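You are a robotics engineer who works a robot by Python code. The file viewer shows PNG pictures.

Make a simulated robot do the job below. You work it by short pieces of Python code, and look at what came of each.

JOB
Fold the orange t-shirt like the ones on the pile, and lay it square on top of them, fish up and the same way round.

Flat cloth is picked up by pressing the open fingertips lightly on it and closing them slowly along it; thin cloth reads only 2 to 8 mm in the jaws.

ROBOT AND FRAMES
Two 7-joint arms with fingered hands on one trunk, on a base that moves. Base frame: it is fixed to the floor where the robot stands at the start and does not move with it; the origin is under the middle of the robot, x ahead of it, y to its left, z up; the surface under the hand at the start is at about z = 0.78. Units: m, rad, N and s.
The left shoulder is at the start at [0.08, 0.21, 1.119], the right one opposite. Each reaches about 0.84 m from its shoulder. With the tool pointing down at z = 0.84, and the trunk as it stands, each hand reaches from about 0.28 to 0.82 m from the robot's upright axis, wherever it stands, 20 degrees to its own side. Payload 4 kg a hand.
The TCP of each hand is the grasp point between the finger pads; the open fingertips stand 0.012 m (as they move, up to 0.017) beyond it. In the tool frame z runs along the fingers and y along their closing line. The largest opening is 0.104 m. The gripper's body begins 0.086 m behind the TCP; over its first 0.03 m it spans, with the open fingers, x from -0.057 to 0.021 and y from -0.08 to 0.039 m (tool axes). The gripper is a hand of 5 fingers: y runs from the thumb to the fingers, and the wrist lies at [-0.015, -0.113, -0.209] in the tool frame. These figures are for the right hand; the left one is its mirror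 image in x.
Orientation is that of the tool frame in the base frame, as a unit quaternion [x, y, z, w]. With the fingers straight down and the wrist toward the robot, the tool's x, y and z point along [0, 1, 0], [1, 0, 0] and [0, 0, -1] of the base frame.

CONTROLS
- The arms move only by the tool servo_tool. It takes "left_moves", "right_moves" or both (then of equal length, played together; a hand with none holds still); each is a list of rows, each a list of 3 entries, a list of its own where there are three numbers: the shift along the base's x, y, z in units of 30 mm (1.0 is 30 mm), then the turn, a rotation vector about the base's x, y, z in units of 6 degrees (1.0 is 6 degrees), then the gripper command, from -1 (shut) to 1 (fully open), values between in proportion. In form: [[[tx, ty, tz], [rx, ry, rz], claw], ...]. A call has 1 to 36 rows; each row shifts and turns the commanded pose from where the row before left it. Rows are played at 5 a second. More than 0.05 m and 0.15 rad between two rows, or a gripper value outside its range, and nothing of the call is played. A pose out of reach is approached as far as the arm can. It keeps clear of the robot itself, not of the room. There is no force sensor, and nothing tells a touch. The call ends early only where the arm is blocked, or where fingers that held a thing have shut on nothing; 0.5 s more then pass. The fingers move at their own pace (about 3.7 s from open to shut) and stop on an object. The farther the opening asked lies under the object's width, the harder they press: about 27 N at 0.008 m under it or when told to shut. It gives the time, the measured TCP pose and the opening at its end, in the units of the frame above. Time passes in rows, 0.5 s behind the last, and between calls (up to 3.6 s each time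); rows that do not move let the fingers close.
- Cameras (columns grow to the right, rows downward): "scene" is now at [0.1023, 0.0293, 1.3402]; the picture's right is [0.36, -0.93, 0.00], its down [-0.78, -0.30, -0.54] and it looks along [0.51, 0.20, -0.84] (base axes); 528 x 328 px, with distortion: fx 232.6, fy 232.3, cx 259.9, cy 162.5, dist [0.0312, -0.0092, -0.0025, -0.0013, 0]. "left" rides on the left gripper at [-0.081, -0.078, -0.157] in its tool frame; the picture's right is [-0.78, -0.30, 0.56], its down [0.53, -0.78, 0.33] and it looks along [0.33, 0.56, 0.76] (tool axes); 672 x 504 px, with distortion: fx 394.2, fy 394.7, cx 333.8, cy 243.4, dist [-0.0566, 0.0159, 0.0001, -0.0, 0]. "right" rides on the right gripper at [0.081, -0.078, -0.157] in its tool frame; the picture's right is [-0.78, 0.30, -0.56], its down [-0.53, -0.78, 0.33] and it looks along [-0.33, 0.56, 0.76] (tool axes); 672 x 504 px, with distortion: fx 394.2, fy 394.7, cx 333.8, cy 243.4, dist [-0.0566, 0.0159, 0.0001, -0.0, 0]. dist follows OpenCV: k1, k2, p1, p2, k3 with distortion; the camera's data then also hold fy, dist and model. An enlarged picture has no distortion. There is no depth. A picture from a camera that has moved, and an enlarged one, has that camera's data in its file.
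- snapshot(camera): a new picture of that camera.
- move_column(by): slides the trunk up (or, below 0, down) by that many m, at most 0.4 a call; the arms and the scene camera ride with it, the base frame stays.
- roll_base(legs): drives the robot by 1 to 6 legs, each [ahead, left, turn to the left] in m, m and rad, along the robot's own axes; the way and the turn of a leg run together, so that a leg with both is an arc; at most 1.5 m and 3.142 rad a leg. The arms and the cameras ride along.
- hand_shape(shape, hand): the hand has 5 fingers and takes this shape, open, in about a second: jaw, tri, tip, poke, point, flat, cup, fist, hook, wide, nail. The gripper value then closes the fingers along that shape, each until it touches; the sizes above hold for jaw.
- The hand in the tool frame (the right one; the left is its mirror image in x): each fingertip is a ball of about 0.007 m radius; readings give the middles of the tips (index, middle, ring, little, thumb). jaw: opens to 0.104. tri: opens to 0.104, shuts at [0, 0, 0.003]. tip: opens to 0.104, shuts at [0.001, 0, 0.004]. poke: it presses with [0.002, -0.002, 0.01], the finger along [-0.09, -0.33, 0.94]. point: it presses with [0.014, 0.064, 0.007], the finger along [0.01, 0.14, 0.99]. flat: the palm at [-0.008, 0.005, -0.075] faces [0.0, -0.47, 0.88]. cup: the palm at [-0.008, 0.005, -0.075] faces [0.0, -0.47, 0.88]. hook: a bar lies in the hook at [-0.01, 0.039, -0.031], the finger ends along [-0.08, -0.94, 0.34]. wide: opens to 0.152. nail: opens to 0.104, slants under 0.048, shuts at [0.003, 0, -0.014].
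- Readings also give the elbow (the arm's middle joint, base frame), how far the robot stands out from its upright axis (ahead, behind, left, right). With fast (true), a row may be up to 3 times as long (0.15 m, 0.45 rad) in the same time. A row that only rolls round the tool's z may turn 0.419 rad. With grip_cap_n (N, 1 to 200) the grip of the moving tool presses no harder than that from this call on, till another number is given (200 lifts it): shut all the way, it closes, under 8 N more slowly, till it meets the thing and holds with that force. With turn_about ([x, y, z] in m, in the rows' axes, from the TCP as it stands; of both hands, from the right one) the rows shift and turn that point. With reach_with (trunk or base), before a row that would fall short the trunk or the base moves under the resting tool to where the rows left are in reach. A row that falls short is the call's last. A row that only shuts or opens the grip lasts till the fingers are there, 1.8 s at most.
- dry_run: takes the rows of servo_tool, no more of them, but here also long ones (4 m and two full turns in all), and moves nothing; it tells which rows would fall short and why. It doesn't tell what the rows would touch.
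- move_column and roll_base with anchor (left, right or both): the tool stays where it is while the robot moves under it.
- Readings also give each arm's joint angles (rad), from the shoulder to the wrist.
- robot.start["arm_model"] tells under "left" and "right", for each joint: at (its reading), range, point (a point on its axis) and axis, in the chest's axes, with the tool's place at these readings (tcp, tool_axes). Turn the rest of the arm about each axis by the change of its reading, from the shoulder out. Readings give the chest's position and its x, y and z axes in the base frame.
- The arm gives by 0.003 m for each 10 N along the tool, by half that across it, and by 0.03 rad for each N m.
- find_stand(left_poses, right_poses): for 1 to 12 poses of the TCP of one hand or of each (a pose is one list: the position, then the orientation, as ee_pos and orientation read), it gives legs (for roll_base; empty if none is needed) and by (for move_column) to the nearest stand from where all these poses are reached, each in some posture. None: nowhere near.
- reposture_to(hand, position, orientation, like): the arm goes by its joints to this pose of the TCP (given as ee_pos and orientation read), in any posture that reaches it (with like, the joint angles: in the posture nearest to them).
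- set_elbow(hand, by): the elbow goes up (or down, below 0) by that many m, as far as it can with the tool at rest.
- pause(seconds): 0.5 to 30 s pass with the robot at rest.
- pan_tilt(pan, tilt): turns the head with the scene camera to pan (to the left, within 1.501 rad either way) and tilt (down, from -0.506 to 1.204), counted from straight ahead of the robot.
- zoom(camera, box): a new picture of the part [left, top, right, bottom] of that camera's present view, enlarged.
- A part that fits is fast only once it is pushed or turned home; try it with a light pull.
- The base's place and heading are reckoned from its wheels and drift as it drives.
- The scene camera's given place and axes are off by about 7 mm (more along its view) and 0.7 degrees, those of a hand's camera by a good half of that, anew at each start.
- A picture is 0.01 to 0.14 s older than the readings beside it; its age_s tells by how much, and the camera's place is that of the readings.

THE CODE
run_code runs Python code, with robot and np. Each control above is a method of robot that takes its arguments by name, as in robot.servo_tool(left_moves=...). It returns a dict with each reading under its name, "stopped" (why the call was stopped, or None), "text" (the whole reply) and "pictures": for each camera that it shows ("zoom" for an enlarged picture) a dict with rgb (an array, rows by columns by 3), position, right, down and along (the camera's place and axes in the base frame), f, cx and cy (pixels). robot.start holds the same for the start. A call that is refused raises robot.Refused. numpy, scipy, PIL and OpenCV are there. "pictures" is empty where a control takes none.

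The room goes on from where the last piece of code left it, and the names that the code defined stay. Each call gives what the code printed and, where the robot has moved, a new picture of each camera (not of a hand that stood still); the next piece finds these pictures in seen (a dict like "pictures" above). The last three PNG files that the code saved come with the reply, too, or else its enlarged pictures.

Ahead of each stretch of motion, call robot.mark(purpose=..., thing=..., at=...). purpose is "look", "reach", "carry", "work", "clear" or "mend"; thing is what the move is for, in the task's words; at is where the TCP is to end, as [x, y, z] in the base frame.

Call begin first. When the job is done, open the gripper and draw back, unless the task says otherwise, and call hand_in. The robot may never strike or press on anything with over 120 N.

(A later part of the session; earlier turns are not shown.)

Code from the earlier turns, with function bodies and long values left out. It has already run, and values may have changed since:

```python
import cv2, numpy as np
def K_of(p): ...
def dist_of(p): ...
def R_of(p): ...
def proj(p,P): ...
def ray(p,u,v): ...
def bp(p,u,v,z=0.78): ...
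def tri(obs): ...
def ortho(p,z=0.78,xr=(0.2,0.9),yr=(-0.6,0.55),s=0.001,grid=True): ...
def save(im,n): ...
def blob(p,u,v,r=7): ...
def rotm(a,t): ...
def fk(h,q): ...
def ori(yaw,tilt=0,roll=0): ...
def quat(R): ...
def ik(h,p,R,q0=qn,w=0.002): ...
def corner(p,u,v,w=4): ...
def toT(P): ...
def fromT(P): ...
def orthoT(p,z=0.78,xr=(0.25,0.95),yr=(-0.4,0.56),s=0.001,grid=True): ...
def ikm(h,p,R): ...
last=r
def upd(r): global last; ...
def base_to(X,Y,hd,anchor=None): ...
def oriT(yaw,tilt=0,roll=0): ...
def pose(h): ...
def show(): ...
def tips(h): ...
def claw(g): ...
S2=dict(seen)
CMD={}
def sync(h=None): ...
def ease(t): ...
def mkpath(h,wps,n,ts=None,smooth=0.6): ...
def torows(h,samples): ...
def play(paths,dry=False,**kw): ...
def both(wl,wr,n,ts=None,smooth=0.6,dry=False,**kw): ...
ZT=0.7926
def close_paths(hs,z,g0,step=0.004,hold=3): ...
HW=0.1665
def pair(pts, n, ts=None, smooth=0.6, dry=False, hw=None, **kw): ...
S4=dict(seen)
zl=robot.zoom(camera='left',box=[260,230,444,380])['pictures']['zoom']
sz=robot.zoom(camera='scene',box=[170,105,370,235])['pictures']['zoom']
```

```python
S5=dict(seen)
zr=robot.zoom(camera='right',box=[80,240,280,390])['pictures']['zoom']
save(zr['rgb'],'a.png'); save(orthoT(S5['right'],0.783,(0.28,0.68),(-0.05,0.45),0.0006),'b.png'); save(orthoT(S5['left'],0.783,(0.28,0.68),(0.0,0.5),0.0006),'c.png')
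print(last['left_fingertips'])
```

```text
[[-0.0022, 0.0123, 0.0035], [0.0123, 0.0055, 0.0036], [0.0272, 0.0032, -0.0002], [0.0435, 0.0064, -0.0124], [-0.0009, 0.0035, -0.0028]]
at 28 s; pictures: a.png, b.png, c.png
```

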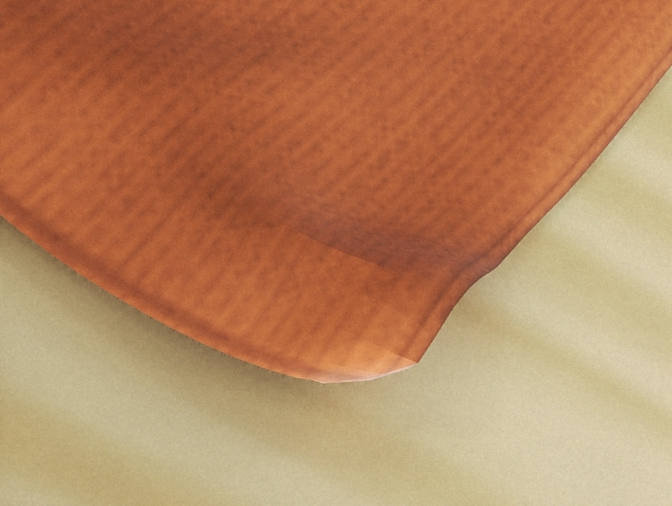

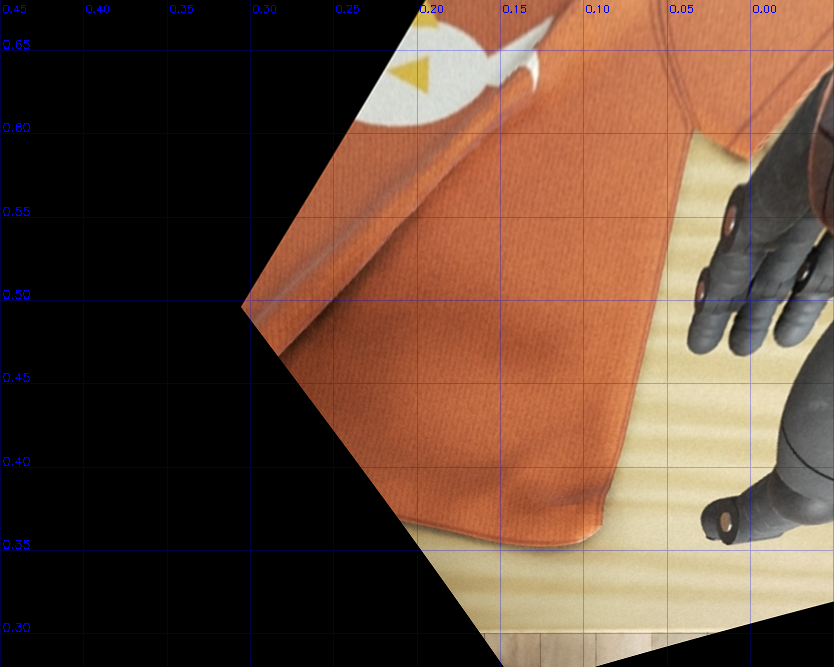

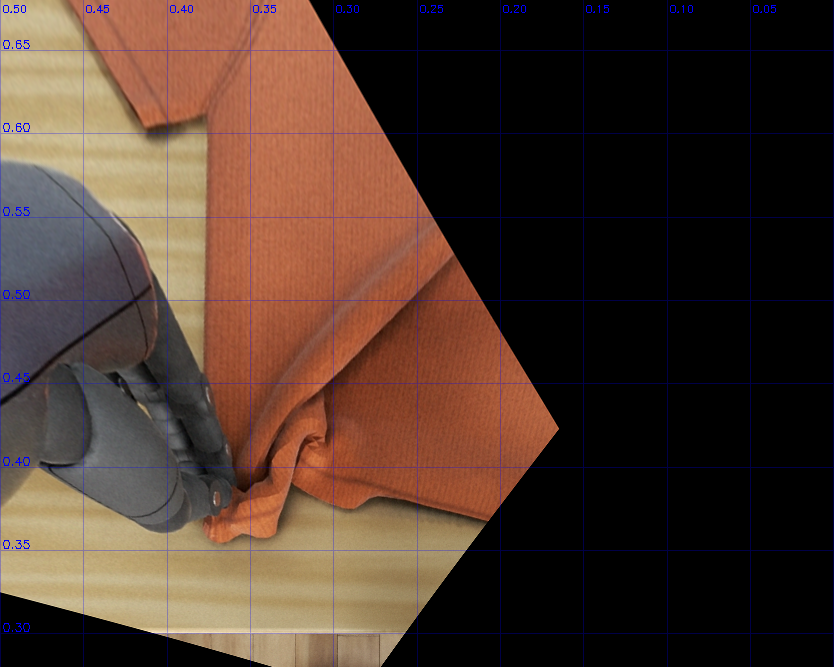

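```python
robot.mark(purpose='mend',thing='orange t-shirt, right hem corner',at=fromT([0.392,0.118,0.79]).tolist())
play({'right':mkpath('right',[([0.391,0.113,0.825],oriT(-8),0.05),([0.392,0.118,ZT-0.002],oriT(-8),0.05)],9,ts=[0.6,1])})
play(close_paths(['right'],ZT-0.002,0.05,hold=4),grip_cap_n=12)
print(last['right_fingertips'])
zr=robot.zoom(camera='right',box=[210,230,434,410])['pictures']['zoom']
```

```text
right err mm [-0.2  0.4  2.6] rot err [ 0.08 -0.08  0.08] gap 0.0508
right err mm [-0.2  0.3  1.8] rot err [ 0.08 -0.24  0.08] gap 0.0136
[[0.0057, 0.0124, 0.003], [-0.0112, 0.0137, 0.003], [-0.0273, 0.0111, 0.0005], [-0.0434, 0.0119, -0.0122], [0.0008, -0.0039, 0.001]]
at 34 s; pictures: scene, right, 047_zoom.png
```

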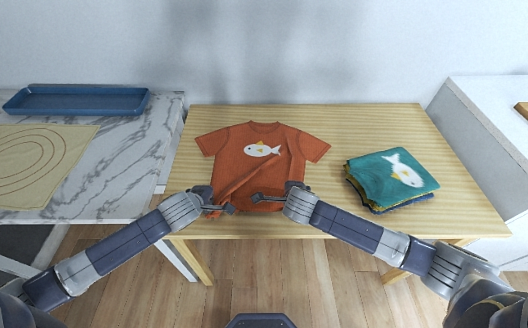

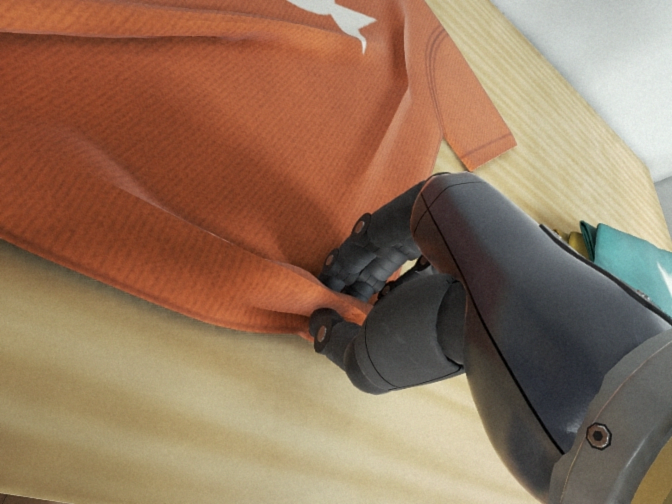

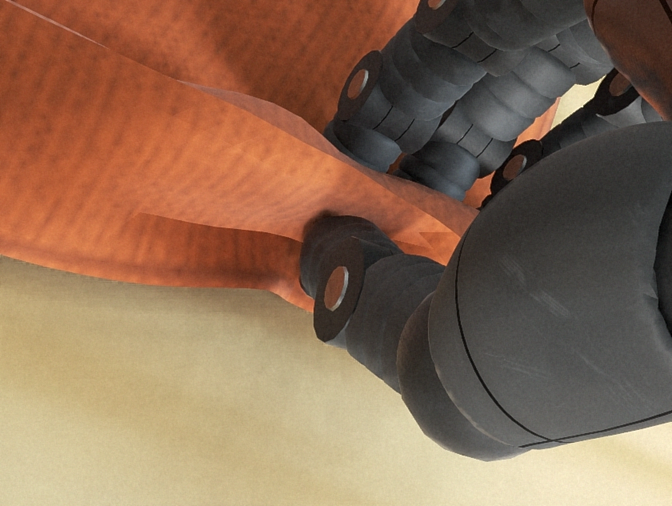

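```python
play({'right':mkpath('right',[([0.385,0.095,0.812],oriT(-5),None),([0.372,0.046,0.802],oriT(0),None)],8,ts=[0.4,1])})
print(last['right_fingertips'],last['left_fingertips'],last['left_finger_gap'])
sz=robot.zoom(camera='scene',box=[170,105,370,235])['pictures']['zoom']
lp=robot.snapshot(camera='left')['pictures']['left']; save(lp['rgb'],'l.png'); save(sz['rgb'],'s.png')
```

```text
right err mm [-0.6  0.2  0. ] rot err [ 0.09 -0.24 -0.35] gap 0.0129
[[0.0056, 0.0112, 0.0043], [-0.0112, 0.0137, 0.003], [-0.0269, 0.0093, -0.0002], [-0.0427, 0.0119, -0.0117], [0.0016, -0.0051, 0.0001]] [[-0.0022, 0.0123, 0.0035], [0.0123, 0.0055, 0.0036], [0.0272, 0.0032, -0.0002], [0.0435, 0.0064, -0.0124], [-0.0009, 0.0035, -0.0028]] 0.0024
at 36 s; pictures: scene, right, l.png, s.png
```

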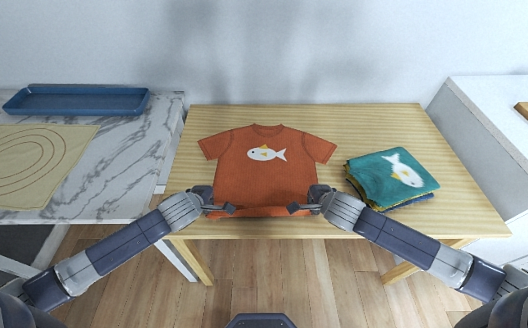

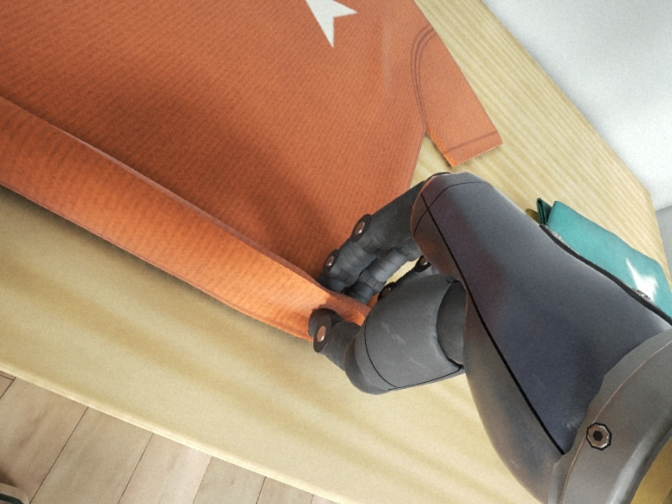

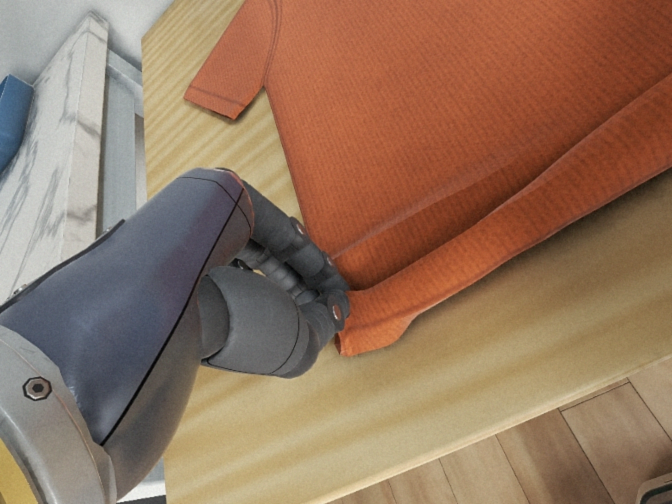

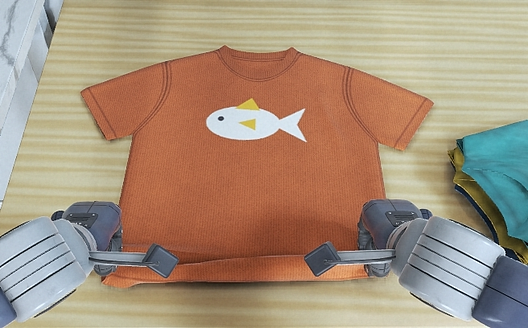

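```python
robot.mark(purpose='mend',thing='orange t-shirt, left hem corner',at=fromT([0.375,0.338,0.79]).tolist())
play({'left':mkpath('left',[([0.373,0.364,0.799],None,0.036),([0.374,0.358,0.808],None,0.048),([0.375,0.338,0.806],None,0.048)],12,ts=[0.55,0.75,1],smooth=0)})
z=robot.zoom(camera='left',box=[240,210,504,410])['pictures']['zoom']
def marktips(z,h,zz=0.782):
    im=z['rgb'].copy()
    for P in fromT(tips(h)):
        u,v=proj(z,[P[0],P[1],zz])[0]; cv2.drawMarker(im,(int(u),int(v)),(0,0,255),0,10,1)
    return im
save(marktips(z,'left'),'l.png'); print(np.round(tips('left'),3))
```

```text
left err mm [-1.4 -0.1  0.9] rot err [-0.01  0.16 -0.19] gap 0.0473
[[0.405 0.332 0.803]
 [0.405 0.348 0.803]
 [0.406 0.365 0.806]
 [0.408 0.379 0.819]
 [0.341 0.338 0.804]]
at 40 s; pictures: scene, left, l.png
```

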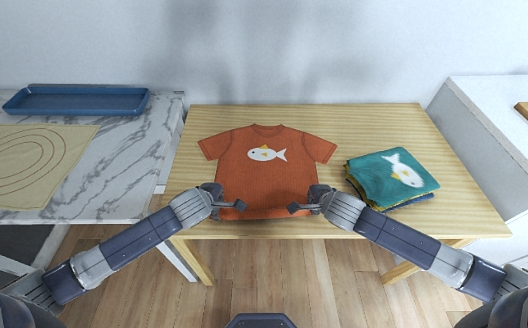

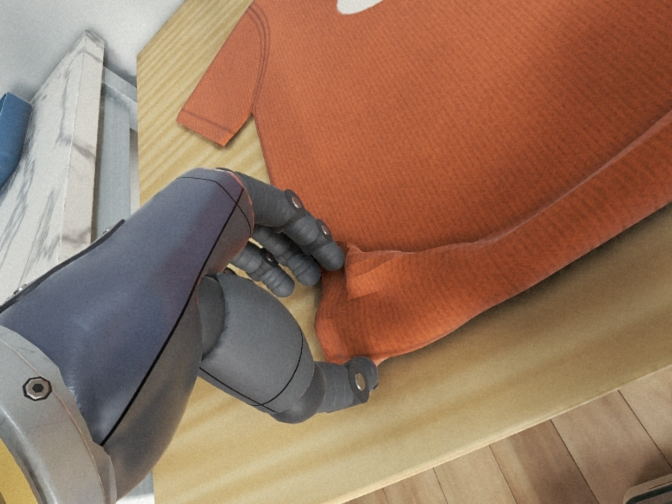

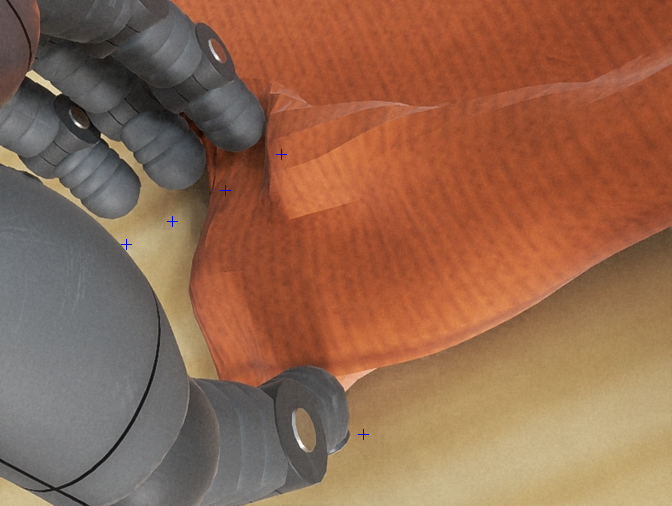

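```python
S6=dict(seen)
sz=robot.zoom(camera='scene',box=[190,170,280,228])['pictures']['zoom']
save(sz['rgb'],'s.png'); save(orthoT(S6['left'],0.785,(0.28,0.55),(0.15,0.45),0.0005),'b.png')
```

```text
at 40 s; pictures: s.png, b.png
```

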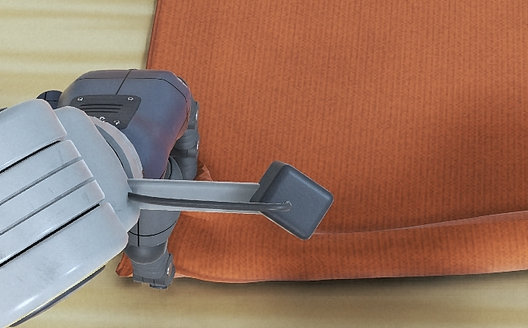

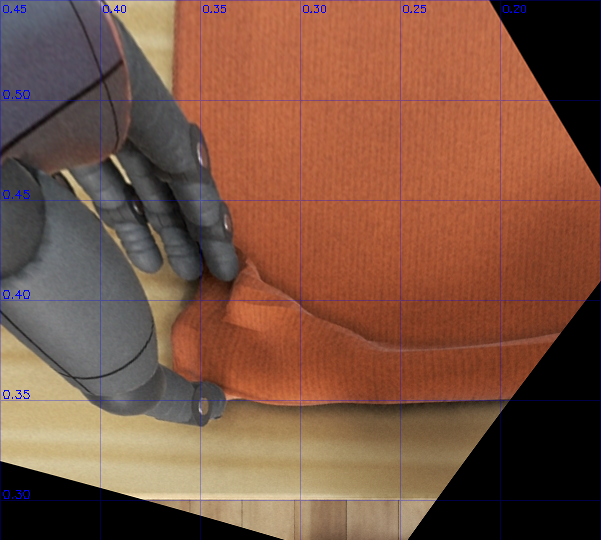

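```python
play({'left':mkpath('left',[([0.378,0.328,0.812],None,0.052),([0.379,0.324,ZT-0.002],None,0.052)],6,ts=[0.45,1])})
play(close_paths(['left'],ZT-0.002,0.052,hold=4),grip_cap_n=12)
print(last['left_fingertips'])
z=robot.zoom(camera='left',box=[240,230,464,410])['pictures']['zoom']
```

```text
left err mm [-0.9 -0.3  4.1] rot err [-0.22 -0.42 -0.19] gap 0.0514
left err mm [-0.6 -0.2  2.7] rot err [-0.23 -0.26 -0.02] gap 0.0133
[[-0.0056, 0.0131, 0.0034], [0.0112, 0.0129, 0.0033], [0.0275, 0.01, -0.0006], [0.043, 0.012, -0.0119], [-0.0007, -0.0039, -0.0002]]
at 45 s; pictures: scene, left, 059_zoom.png
```

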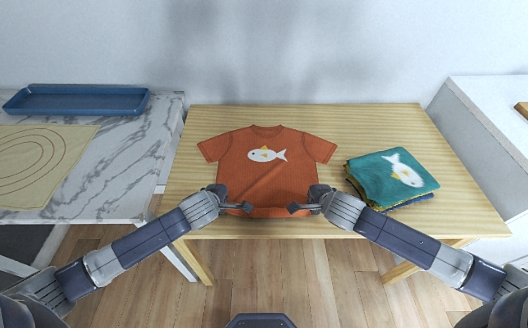

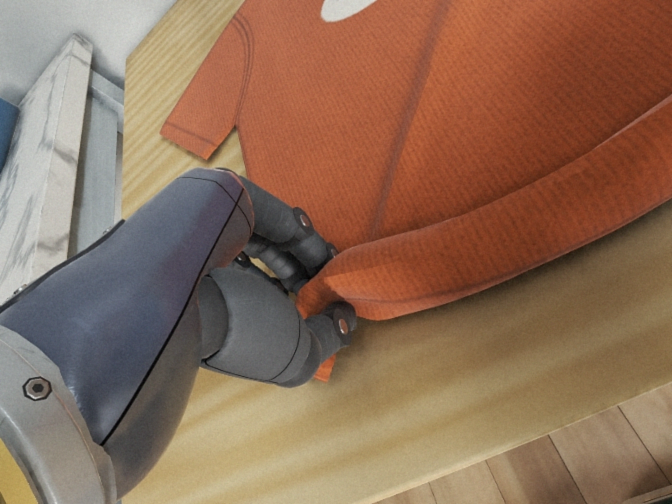

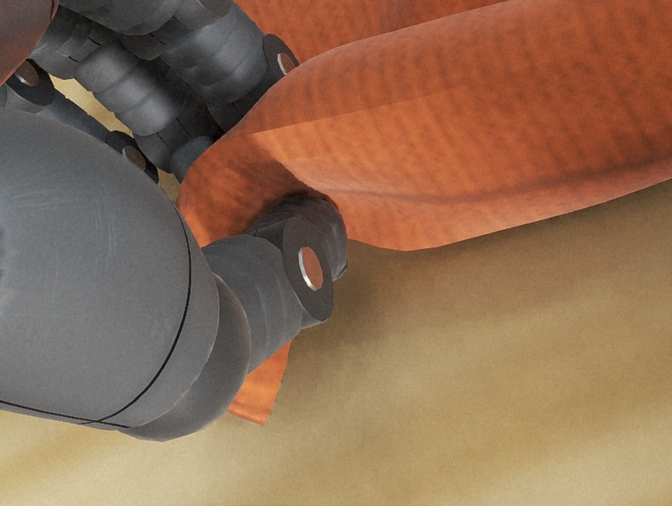

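```python
HW=0.141
robot.mark(purpose='work',thing='orange t-shirt, turn it over',at=fromT([0.78,0.24,0.80]).tolist())
pair([(0.385,0.188,0.835,0,None,0.140),(0.46,0.222,0.98,0,None),(0.50,0.24,1.09,5,None)],15)
for h in ('left','right'): print(h,last[h+'_fingertips'])
```

```text
left err mm [-0.4  0.1  0.4] rot err [-0.13  0.2  -0.2 ] gap 0.0123
right err mm [ 0.5 -0.1 -0.3] rot err [-0.05  0.12 -0.2 ] gap 0.0129
left [[-0.0056, 0.0131, 0.0034], [0.0112, 0.0129, 0.0033], [0.0266, 0.0087, -0.0001], [0.0428, 0.0106, -0.0117], [-0.0007, -0.0039, -0.0002]]
right [[0.0056, 0.0112, 0.0043], [-0.0112, 0.0137, 0.003], [-0.0271, 0.009, -0.0004], [-0.0427, 0.0119, -0.0117], [0.0016, -0.0051, 0.0001]]
at 48 s; pictures: scene, right, left
```

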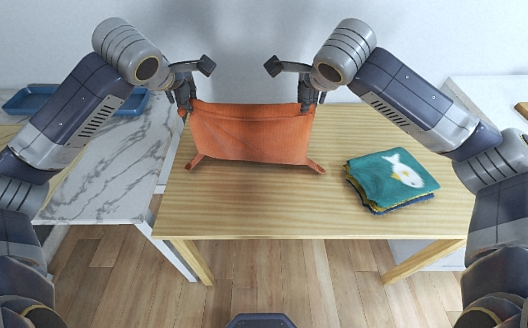

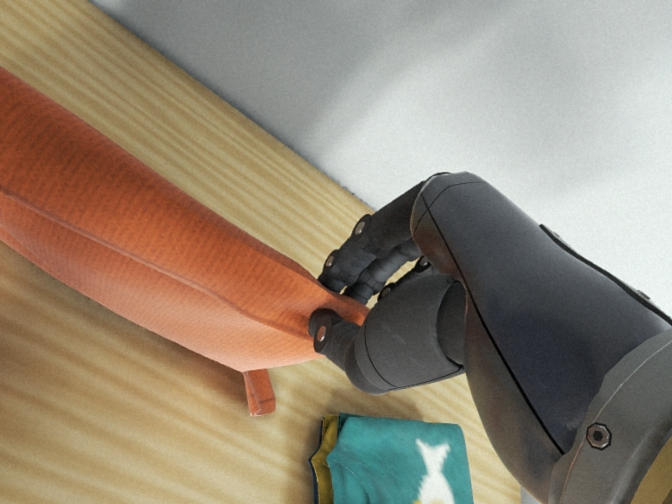

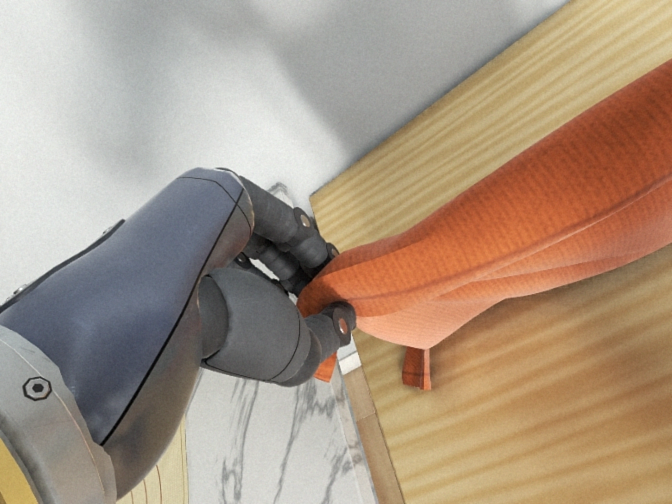

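```python
pair([(0.485,0.24,1.205,10,None),(0.42,0.24,1.25,14,None),(0.345,0.24,1.235,14,None)],15)
for h in ('left','right'): print(h,last[h+'_fingertips'])
show()
```

```text
left err mm [-1.4  1.1  0.4] rot err [ 0.13  0.02 -0.05] gap 0.0119
right err mm [-0.2 -0.1  0. ] rot err [ 0.16  0.01 -0.3 ] gap 0.0129
left [[-0.0056, 0.0131, 0.0034], [0.0112, 0.0129, 0.0033], [0.0266, 0.0087, -0.0001], [0.0428, 0.0106, -0.0117], [-0.0007, -0.0039, -0.0002]]
right [[0.0056, 0.0112, 0.0043], [-0.0112, 0.0137, 0.003], [-0.0271, 0.009, -0.0004], [-0.0427, 0.0119, -0.0117], [0.001, -0.0038, 0.0]]
left T [0.3436 0.3821 1.2354] yawT -0.1 toolz [ 0.242  0.002 -0.97 ] gap 0.0119 q [0.873, 1.738, -0.716, 2.098, 1.288, -1.888, 1.054] elbow [0.18 0.65 1.25]
right T [0.3448 0.0989 1.235 ] yawT -0.3 toolz [ 0.242  0.001 -0.97 ] gap 0.0129 q [0.616, 1.845, -0.836, 2.047, 1.234, -1.955, 1.271] elbow [ 0.23 -0.18  1.29]
baseT [-0.0809  0.2043] hd 0.34 chest z 1.2187 t 52.4
at 53 s; pictures: scene, right, left
```

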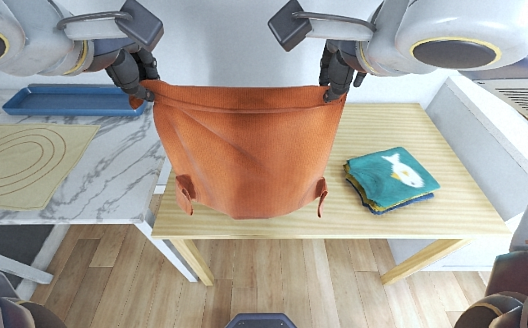

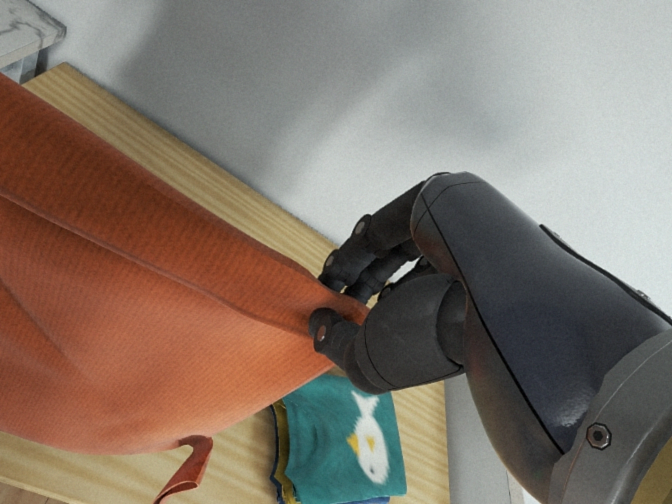

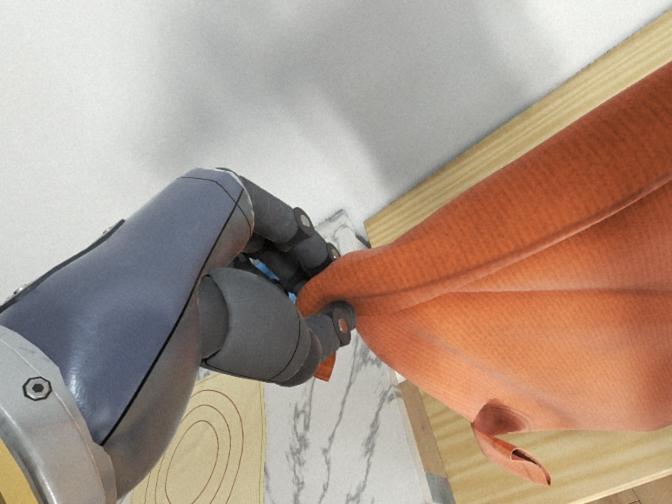

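```python
S7=dict(seen)
sz=robot.zoom(camera='scene',box=[150,130,350,254])['pictures']['zoom']
im=sz['rgb'].copy()
for X in (0.30,0.35):
  for z,c in ((0.78,(0,0,255)),(0.83,(0,255,0))):
    for Y in (0.183,0.297):
        u,v=proj(sz,fromT([X,Y,z]))[0]; cv2.drawMarker(im,(int(u),int(v)),c,0,8,1)
save(im,'s.png')
```

```text
at 56 s; pictures: s.png
```

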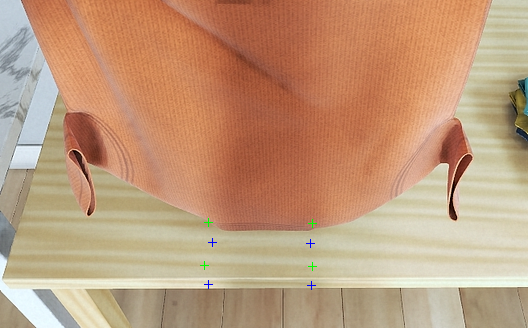

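```python
print('leg foot',toT(bp(S2['scene'],213,283,0)),toT(bp(S2['scene'],205,286,0)),'right leg',toT(bp(S2['scene'],381,279,0)),toT(bp(S2['scene'],388,283,0)))
pair([(0.352,0.24,1.185,12,None),(0.45,0.24,1.085,6,None),(0.58,0.24,0.962,0,None)],20)
sz=robot.zoom(camera='scene',box=[150,105,370,241])['pictures']['zoom']
```

```text
leg foot [0.34568226 0.47104875 0.        ] [0.33048783 0.51344507 0.        ] right leg [ 0.37487421 -0.47933102  0.        ] [ 3.54858655e-01 -5.11609026e-01  2.22044605e-16]
left err mm [-1.1  0.7  0.1] rot err [ 0.17 -0.15 -0.02] gap 0.0119
right err mm [ 0.4  0.6 -0.8] rot err [-0.23 -0.26 -0.02] gap 0.0126
at 61 s; pictures: scene, right, left, 067_zoom.png
```

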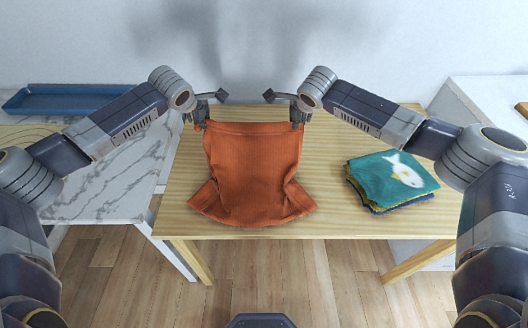

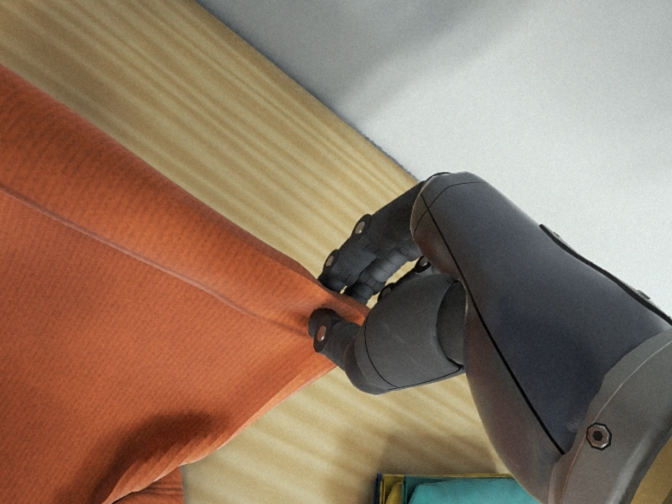

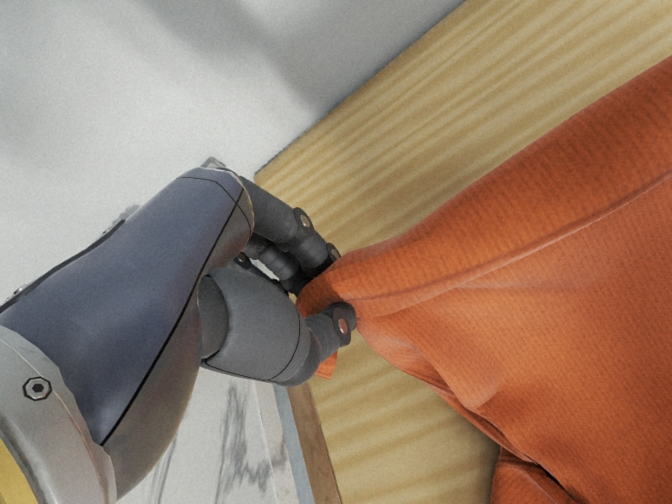

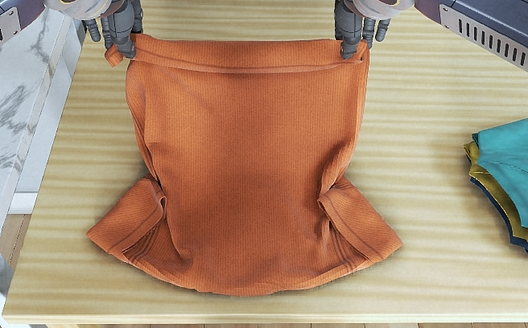

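```python
S8=dict(seen)
sz=robot.zoom(camera='scene',box=[180,165,330,245])['pictures']['zoom']
save(sz['rgb'],'s.png'); save(orthoT(sz,0.783,(0.28,0.62),(0.0,0.5),0.0005),'b.png')
```

```text
at 61 s; pictures: s.png, b.png
```

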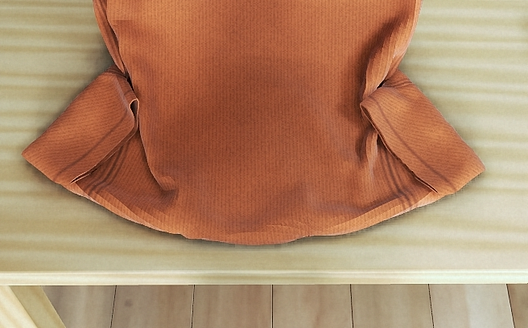

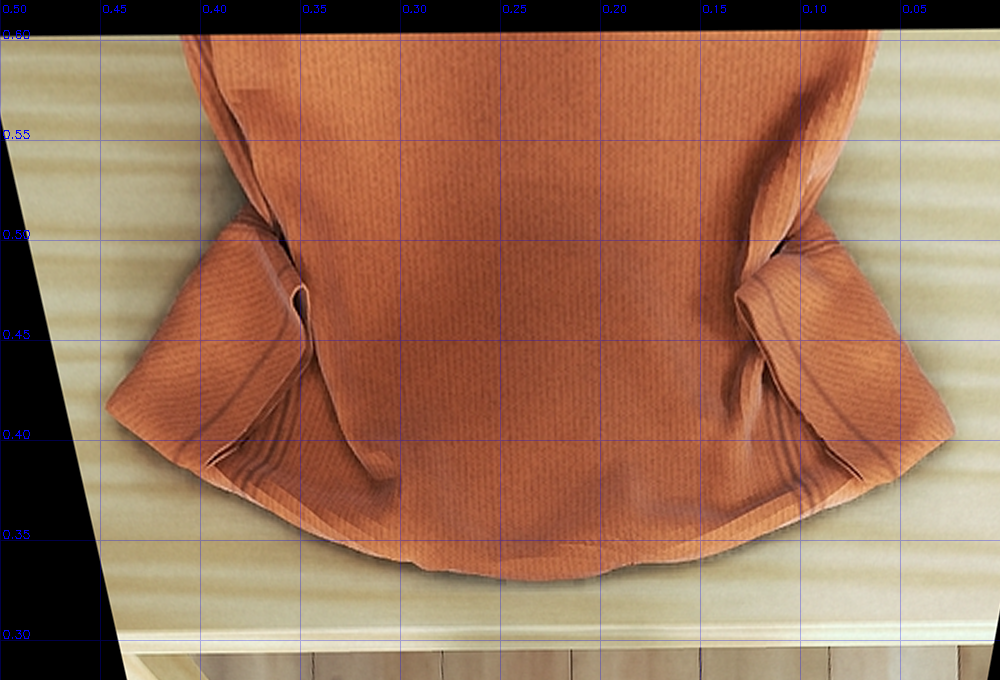

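```python
base_to(0.125,0.225,0,anchor='both'); show()
```

```text
left T [0.5756 0.3821 0.9626] yawT 0.1 toolz [-0.001  0.001 -1.   ] gap 0.0119 q [0.929, 1.241, -1.588, 2.105, 0.688, -1.454, 1.147] elbow [0.36 0.67 1.12]
right T [0.5775 0.1005 0.9616] yawT -0.3 toolz [-0.001 -0.001 -1.   ] gap 0.0126 q [0.789, 1.342, -1.639, 2.073, 0.714, -1.447, 1.314] elbow [ 0.4  -0.21  1.15]
baseT [0.1272 0.2248] hd 0.11 chest z 1.2185 t 65.4
at 65 s; pictures: scene, left
```

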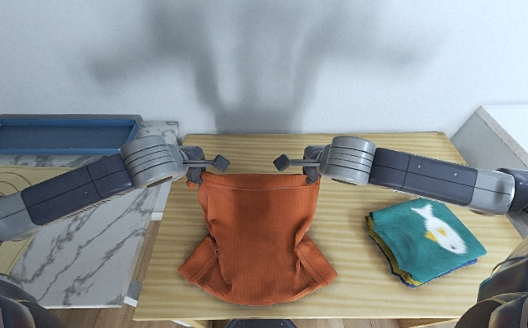

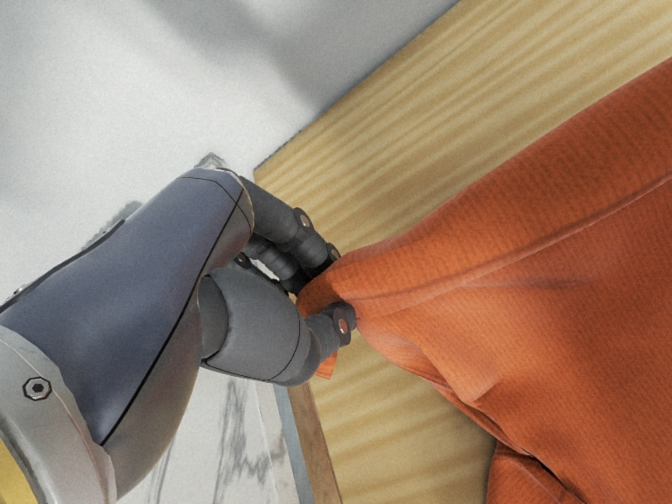

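```python
sync()
pair([(0.665,0.24,0.885,0,None,0.142),(0.738,0.24,0.812,-4,None,0.143),(0.748,0.24,0.800,-4,None,0.143)],12)
S9=dict(seen)
sz=robot.zoom(camera='scene',box=[150,130,370,310])['pictures']['zoom']
```

```text
left err mm [ 0.6 -0.2 -0.6] rot err [-0.16  0.29 -0.1 ] gap 0.0119
right err mm [-0.   0.1 -1.1] rot err [ 0.12 -0.1   0.21] gap 0.0126
at 69 s; pictures: scene, right, left, 073_zoom.png
```

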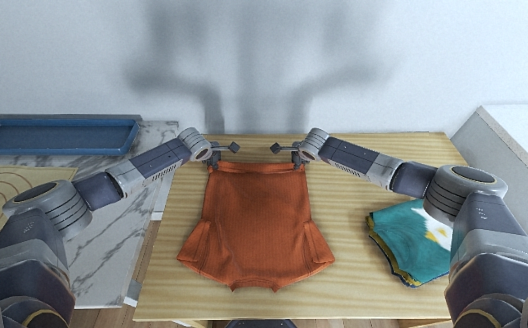

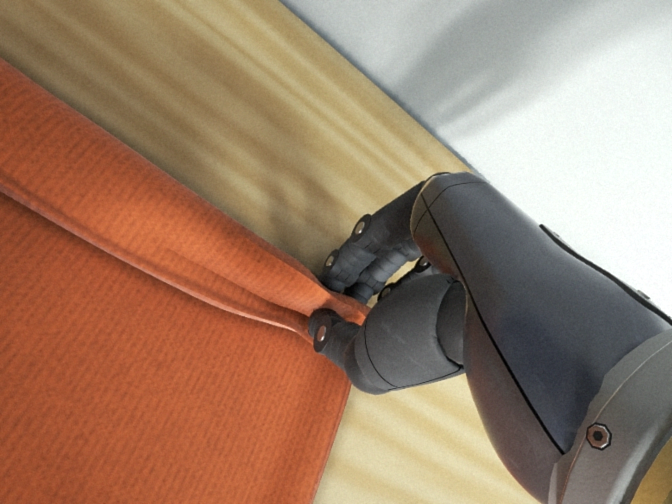

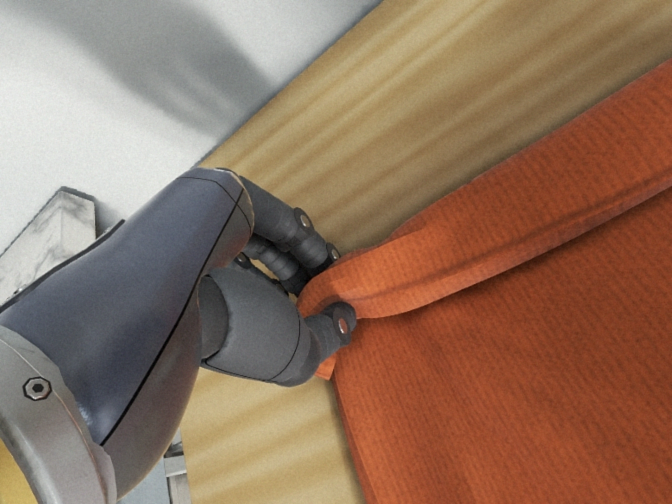

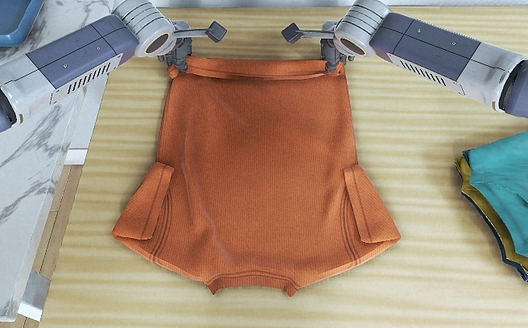

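```python
robot.mark(purpose='clear',thing='orange t-shirt, hem',at=fromT([0.80,0.24,0.81]).tolist())
pair([(0.762,0.24,0.800,0,0.04,0.143),(0.79,0.24,0.803,5,0.09,0.143)],14,ts=[0.4,1],smooth=0)
sz=robot.zoom(camera='scene',box=[180,130,340,230])['pictures']['zoom']
```

```text
left err mm [ 0.7 -0.5 -0.5] rot err [-0.14  0.2  -0.12] gap 0.0899
right err mm [ 0.1  0.2 -0.6] rot err [0.01 0.21 0.22] gap 0.0886
at 72 s; pictures: scene, right, left, 076_zoom.png
```

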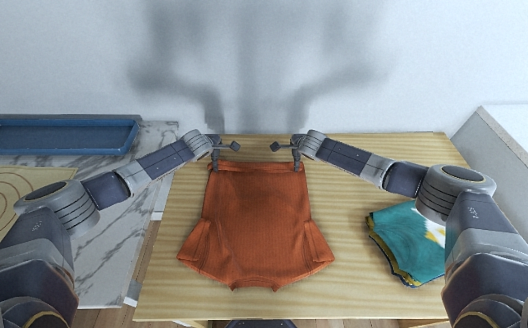

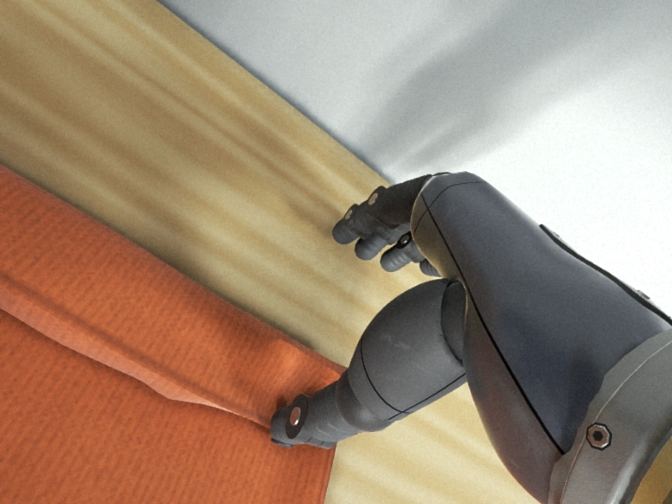

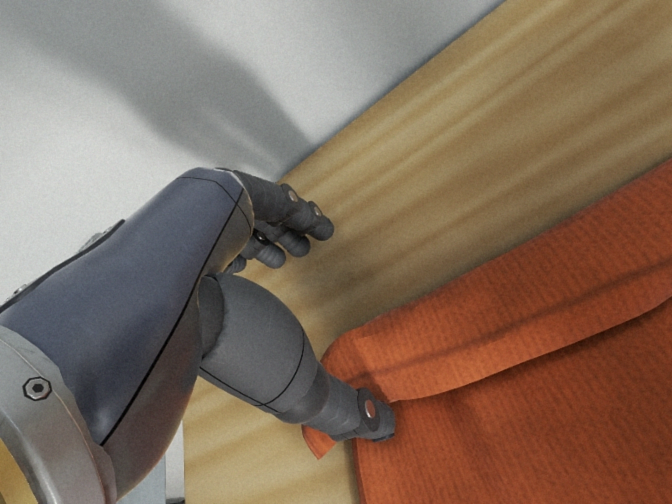

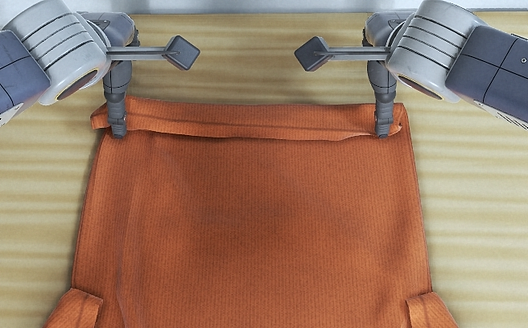

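```python
robot.mark(purpose='work',thing='orange t-shirt, smooth the hem',at=fromT([0.848,0.24,0.805]).tolist())
pair([(0.815,0.24,0.802,10,0.065,0.143),(0.848,0.24,0.803,15,0.035,0.143)],10,ts=[0.5,1],smooth=0.3)
sz=robot.zoom(camera='scene',box=[180,120,340,220])['pictures']['zoom']
print(np.round(tips('left'),3))
```

```text
left err mm [ 0.7 -0.2 -1. ] rot err [-0.17  0.18  0.06] gap 0.036
right err mm [ 0.3  0.1 -0.3] rot err [0.02 0.44 0.34] gap 0.0381
[[0.873 0.377 0.804]
 [0.874 0.394 0.804]
 [0.871 0.41  0.807]
 [0.869 0.426 0.82 ]
 [0.825 0.382 0.793]]
at 75 s; pictures: scene, right, left, 079_zoom.png
```

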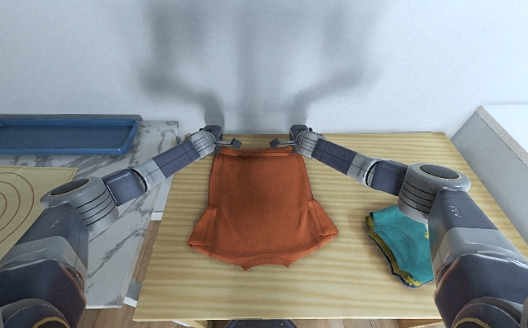

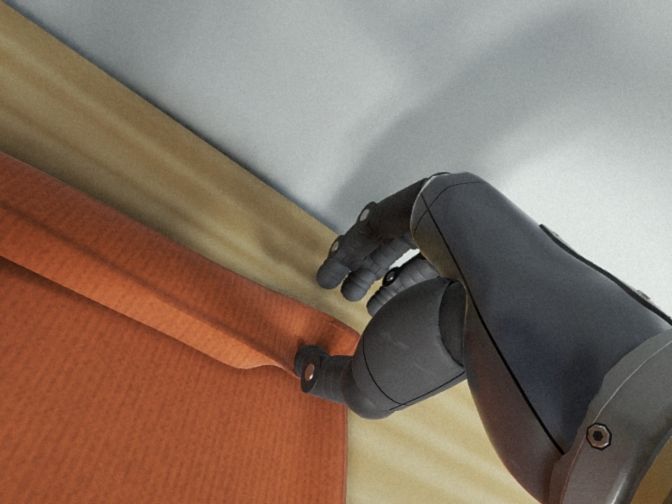

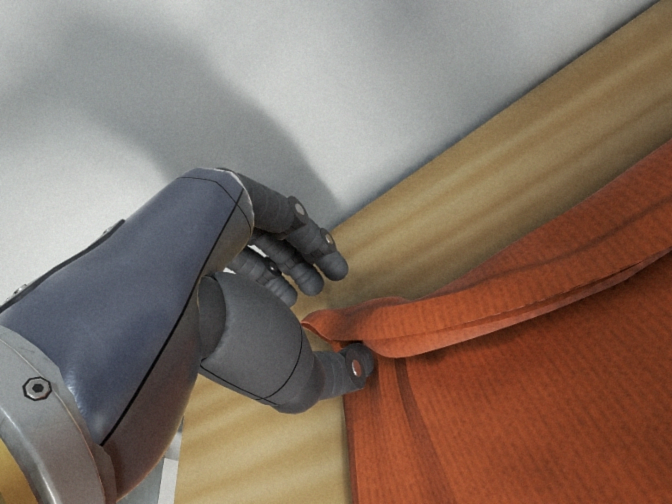

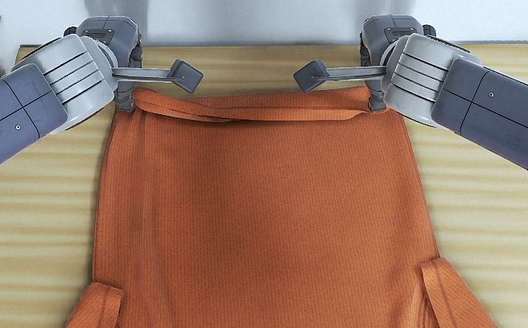

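```python
S10=dict(seen)
zl=robot.zoom(camera='left',box=[270,250,494,418])['pictures']['zoom']
zr=robot.zoom(camera='right',box=[170,250,394,418])['pictures']['zoom']
sz=robot.zoom(camera='scene',box=[160,125,370,285])['pictures']['zoom']
save(zl['rgb'],'l.png'); save(zr['rgb'],'r.png'); save(orthoT(sz,0.783,(0.3,0.95),(-0.1,0.56),0.0008),'b.png')
```

```text
at 75 s; pictures: l.png, r.png, b.png
```

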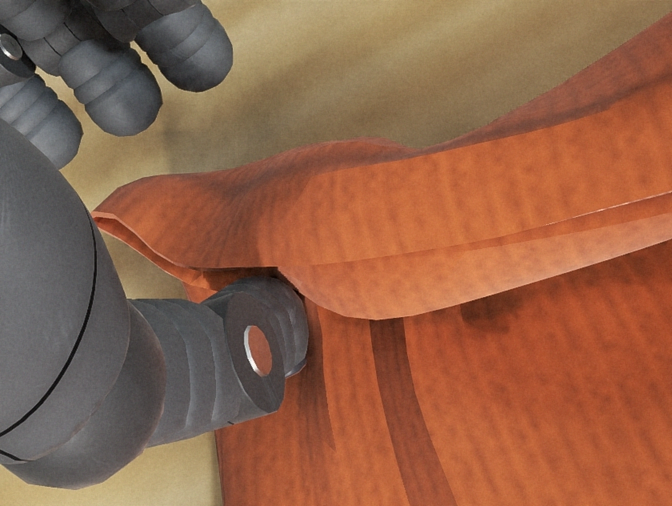

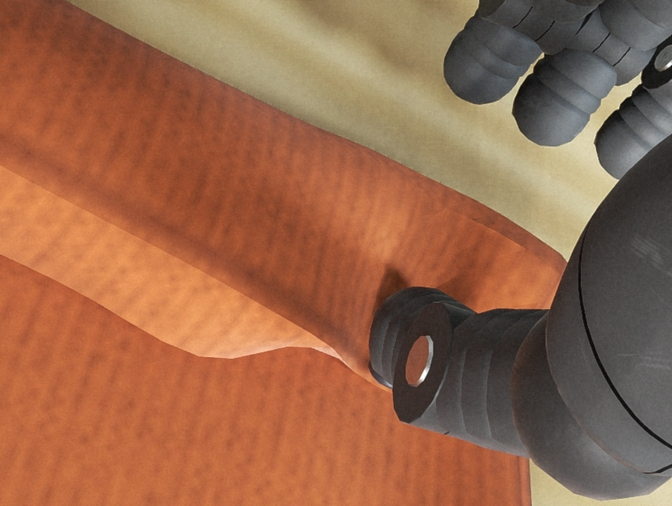

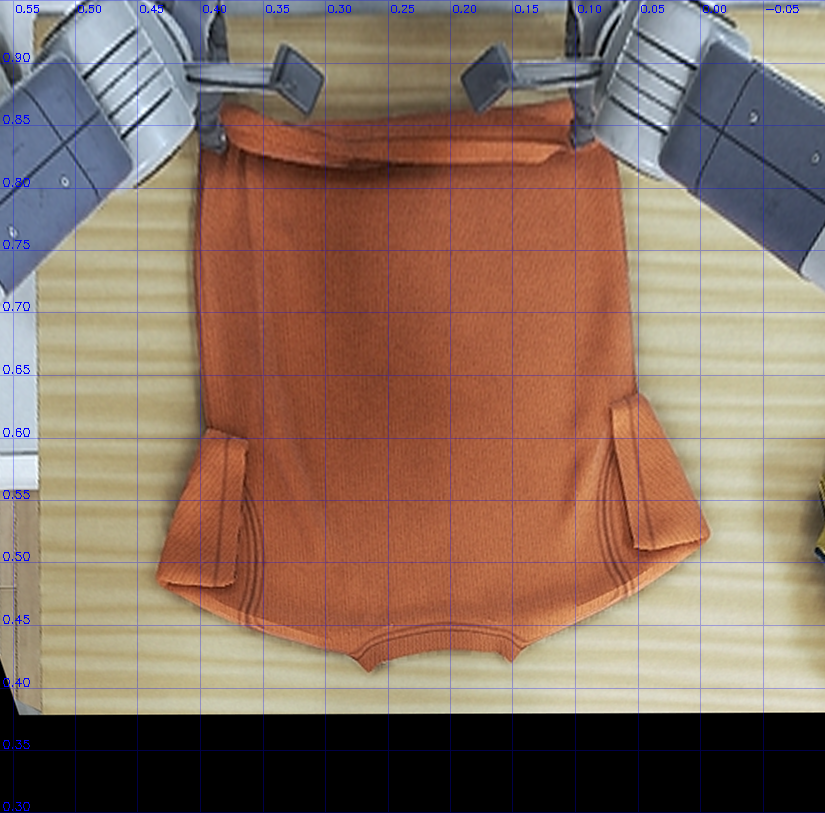

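```python
robot.mark(purpose='mend',thing='orange t-shirt, turned hem',at=fromT([0.88,0.383,0.805]).tolist())
pl=mkpath('left',[([0.847,0.381,0.807],oriT(0,12),0.022),([0.848,0.379,0.809],oriT(0,12),0.0),([0.848,0.379,0.809],None,0.0)],8,ts=[0.3,0.6,1],smooth=0)
pr=mkpath('right',[([0.842,0.097,0.822],oriT(0,12),None),([0.825,0.115,0.835],oriT(0,10),0.04)],8,ts=[0.45,1])
play({'left':pl,'right':pr},grip_cap_n=8)
print(last['left_fingertips'])
zl=robot.zoom(camera='left',box=[250,220,474,388])['pictures']['zoom']
```

```text
left err mm [ 1.2 -0.  -0.9] rot err [ 0.   -0.03  0.1 ] gap 0.0
right err mm [ 0.9  0.1 -0.7] rot err [-0.12  0.08  0.19] gap 0.0385
[[-0.0073, 0.0042, 0.0049], [0.0112, 0.0023, 0.0045], [0.0268, 0.0004, -0.0001], [0.0427, 0.002, -0.0125], [0.0, -0.0074, 0.0048]]
at 78 s; pictures: scene, right, left, 085_zoom.png
```

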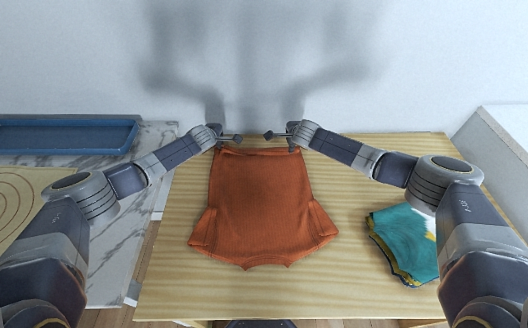

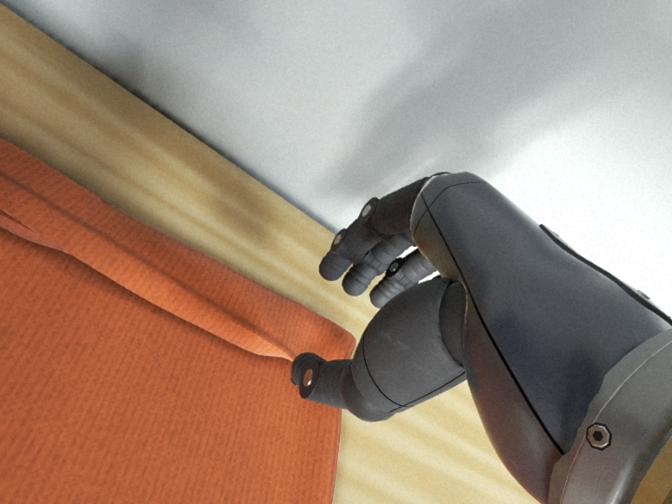

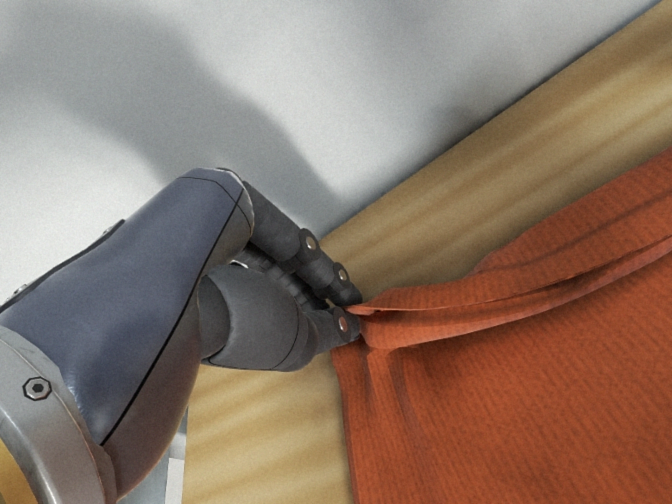

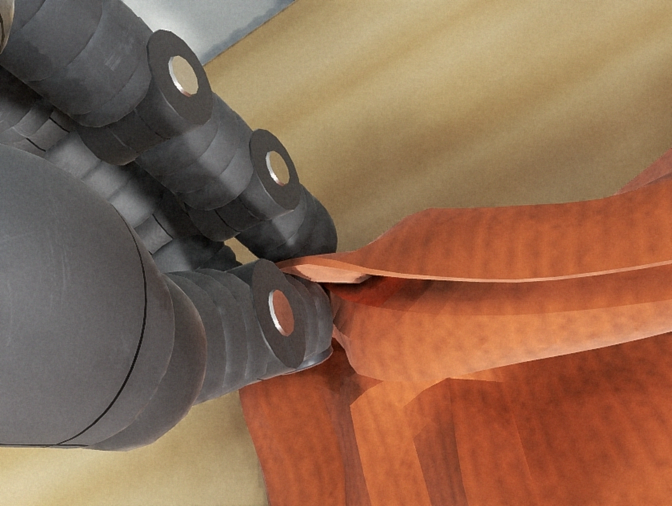

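```python
play({'left':mkpath('left',[([0.868,0.383,0.811],oriT(0,18),None),([0.886,0.386,0.801],oriT(0,24),None)],7)})
print(last['left_fingertips']); show()
sz=robot.zoom(camera='scene',box=[190,120,330,207])['pictures']['zoom']
```

```text
left err mm [ 0.3 -0.1 -0.7] rot err [ 0.03 -0.03 -0.08] gap 0.0
[[-0.0073, 0.0042, 0.0049], [0.0101, 0.001, 0.0026], [0.0274, -0.001, 0.0007], [0.0427, 0.002, -0.0125], [0.0013, -0.0046, 0.0033]]
left T [0.8863 0.3859 0.8003] yawT -0.1 toolz [ 0.407 -0.    -0.913] gap 0.0 q [0.272, 0.993, -1.417, 0.602, -0.061, -0.358, 1.328] elbow [0.44 0.52 1.05]
right T [0.8253 0.1151 0.8345] yawT 0.0 toolz [ 0.172 -0.002 -0.985] gap 0.0385 q [0.335, 1.171, -1.648, 0.948, 0.532, -0.731, 1.098] elbow [ 0.46 -0.1   1.1 ]
baseT [0.1271 0.2248] hd 0.11 chest z 1.2185 t 79.6
at 80 s; pictures: scene, left, 088_zoom.png
```

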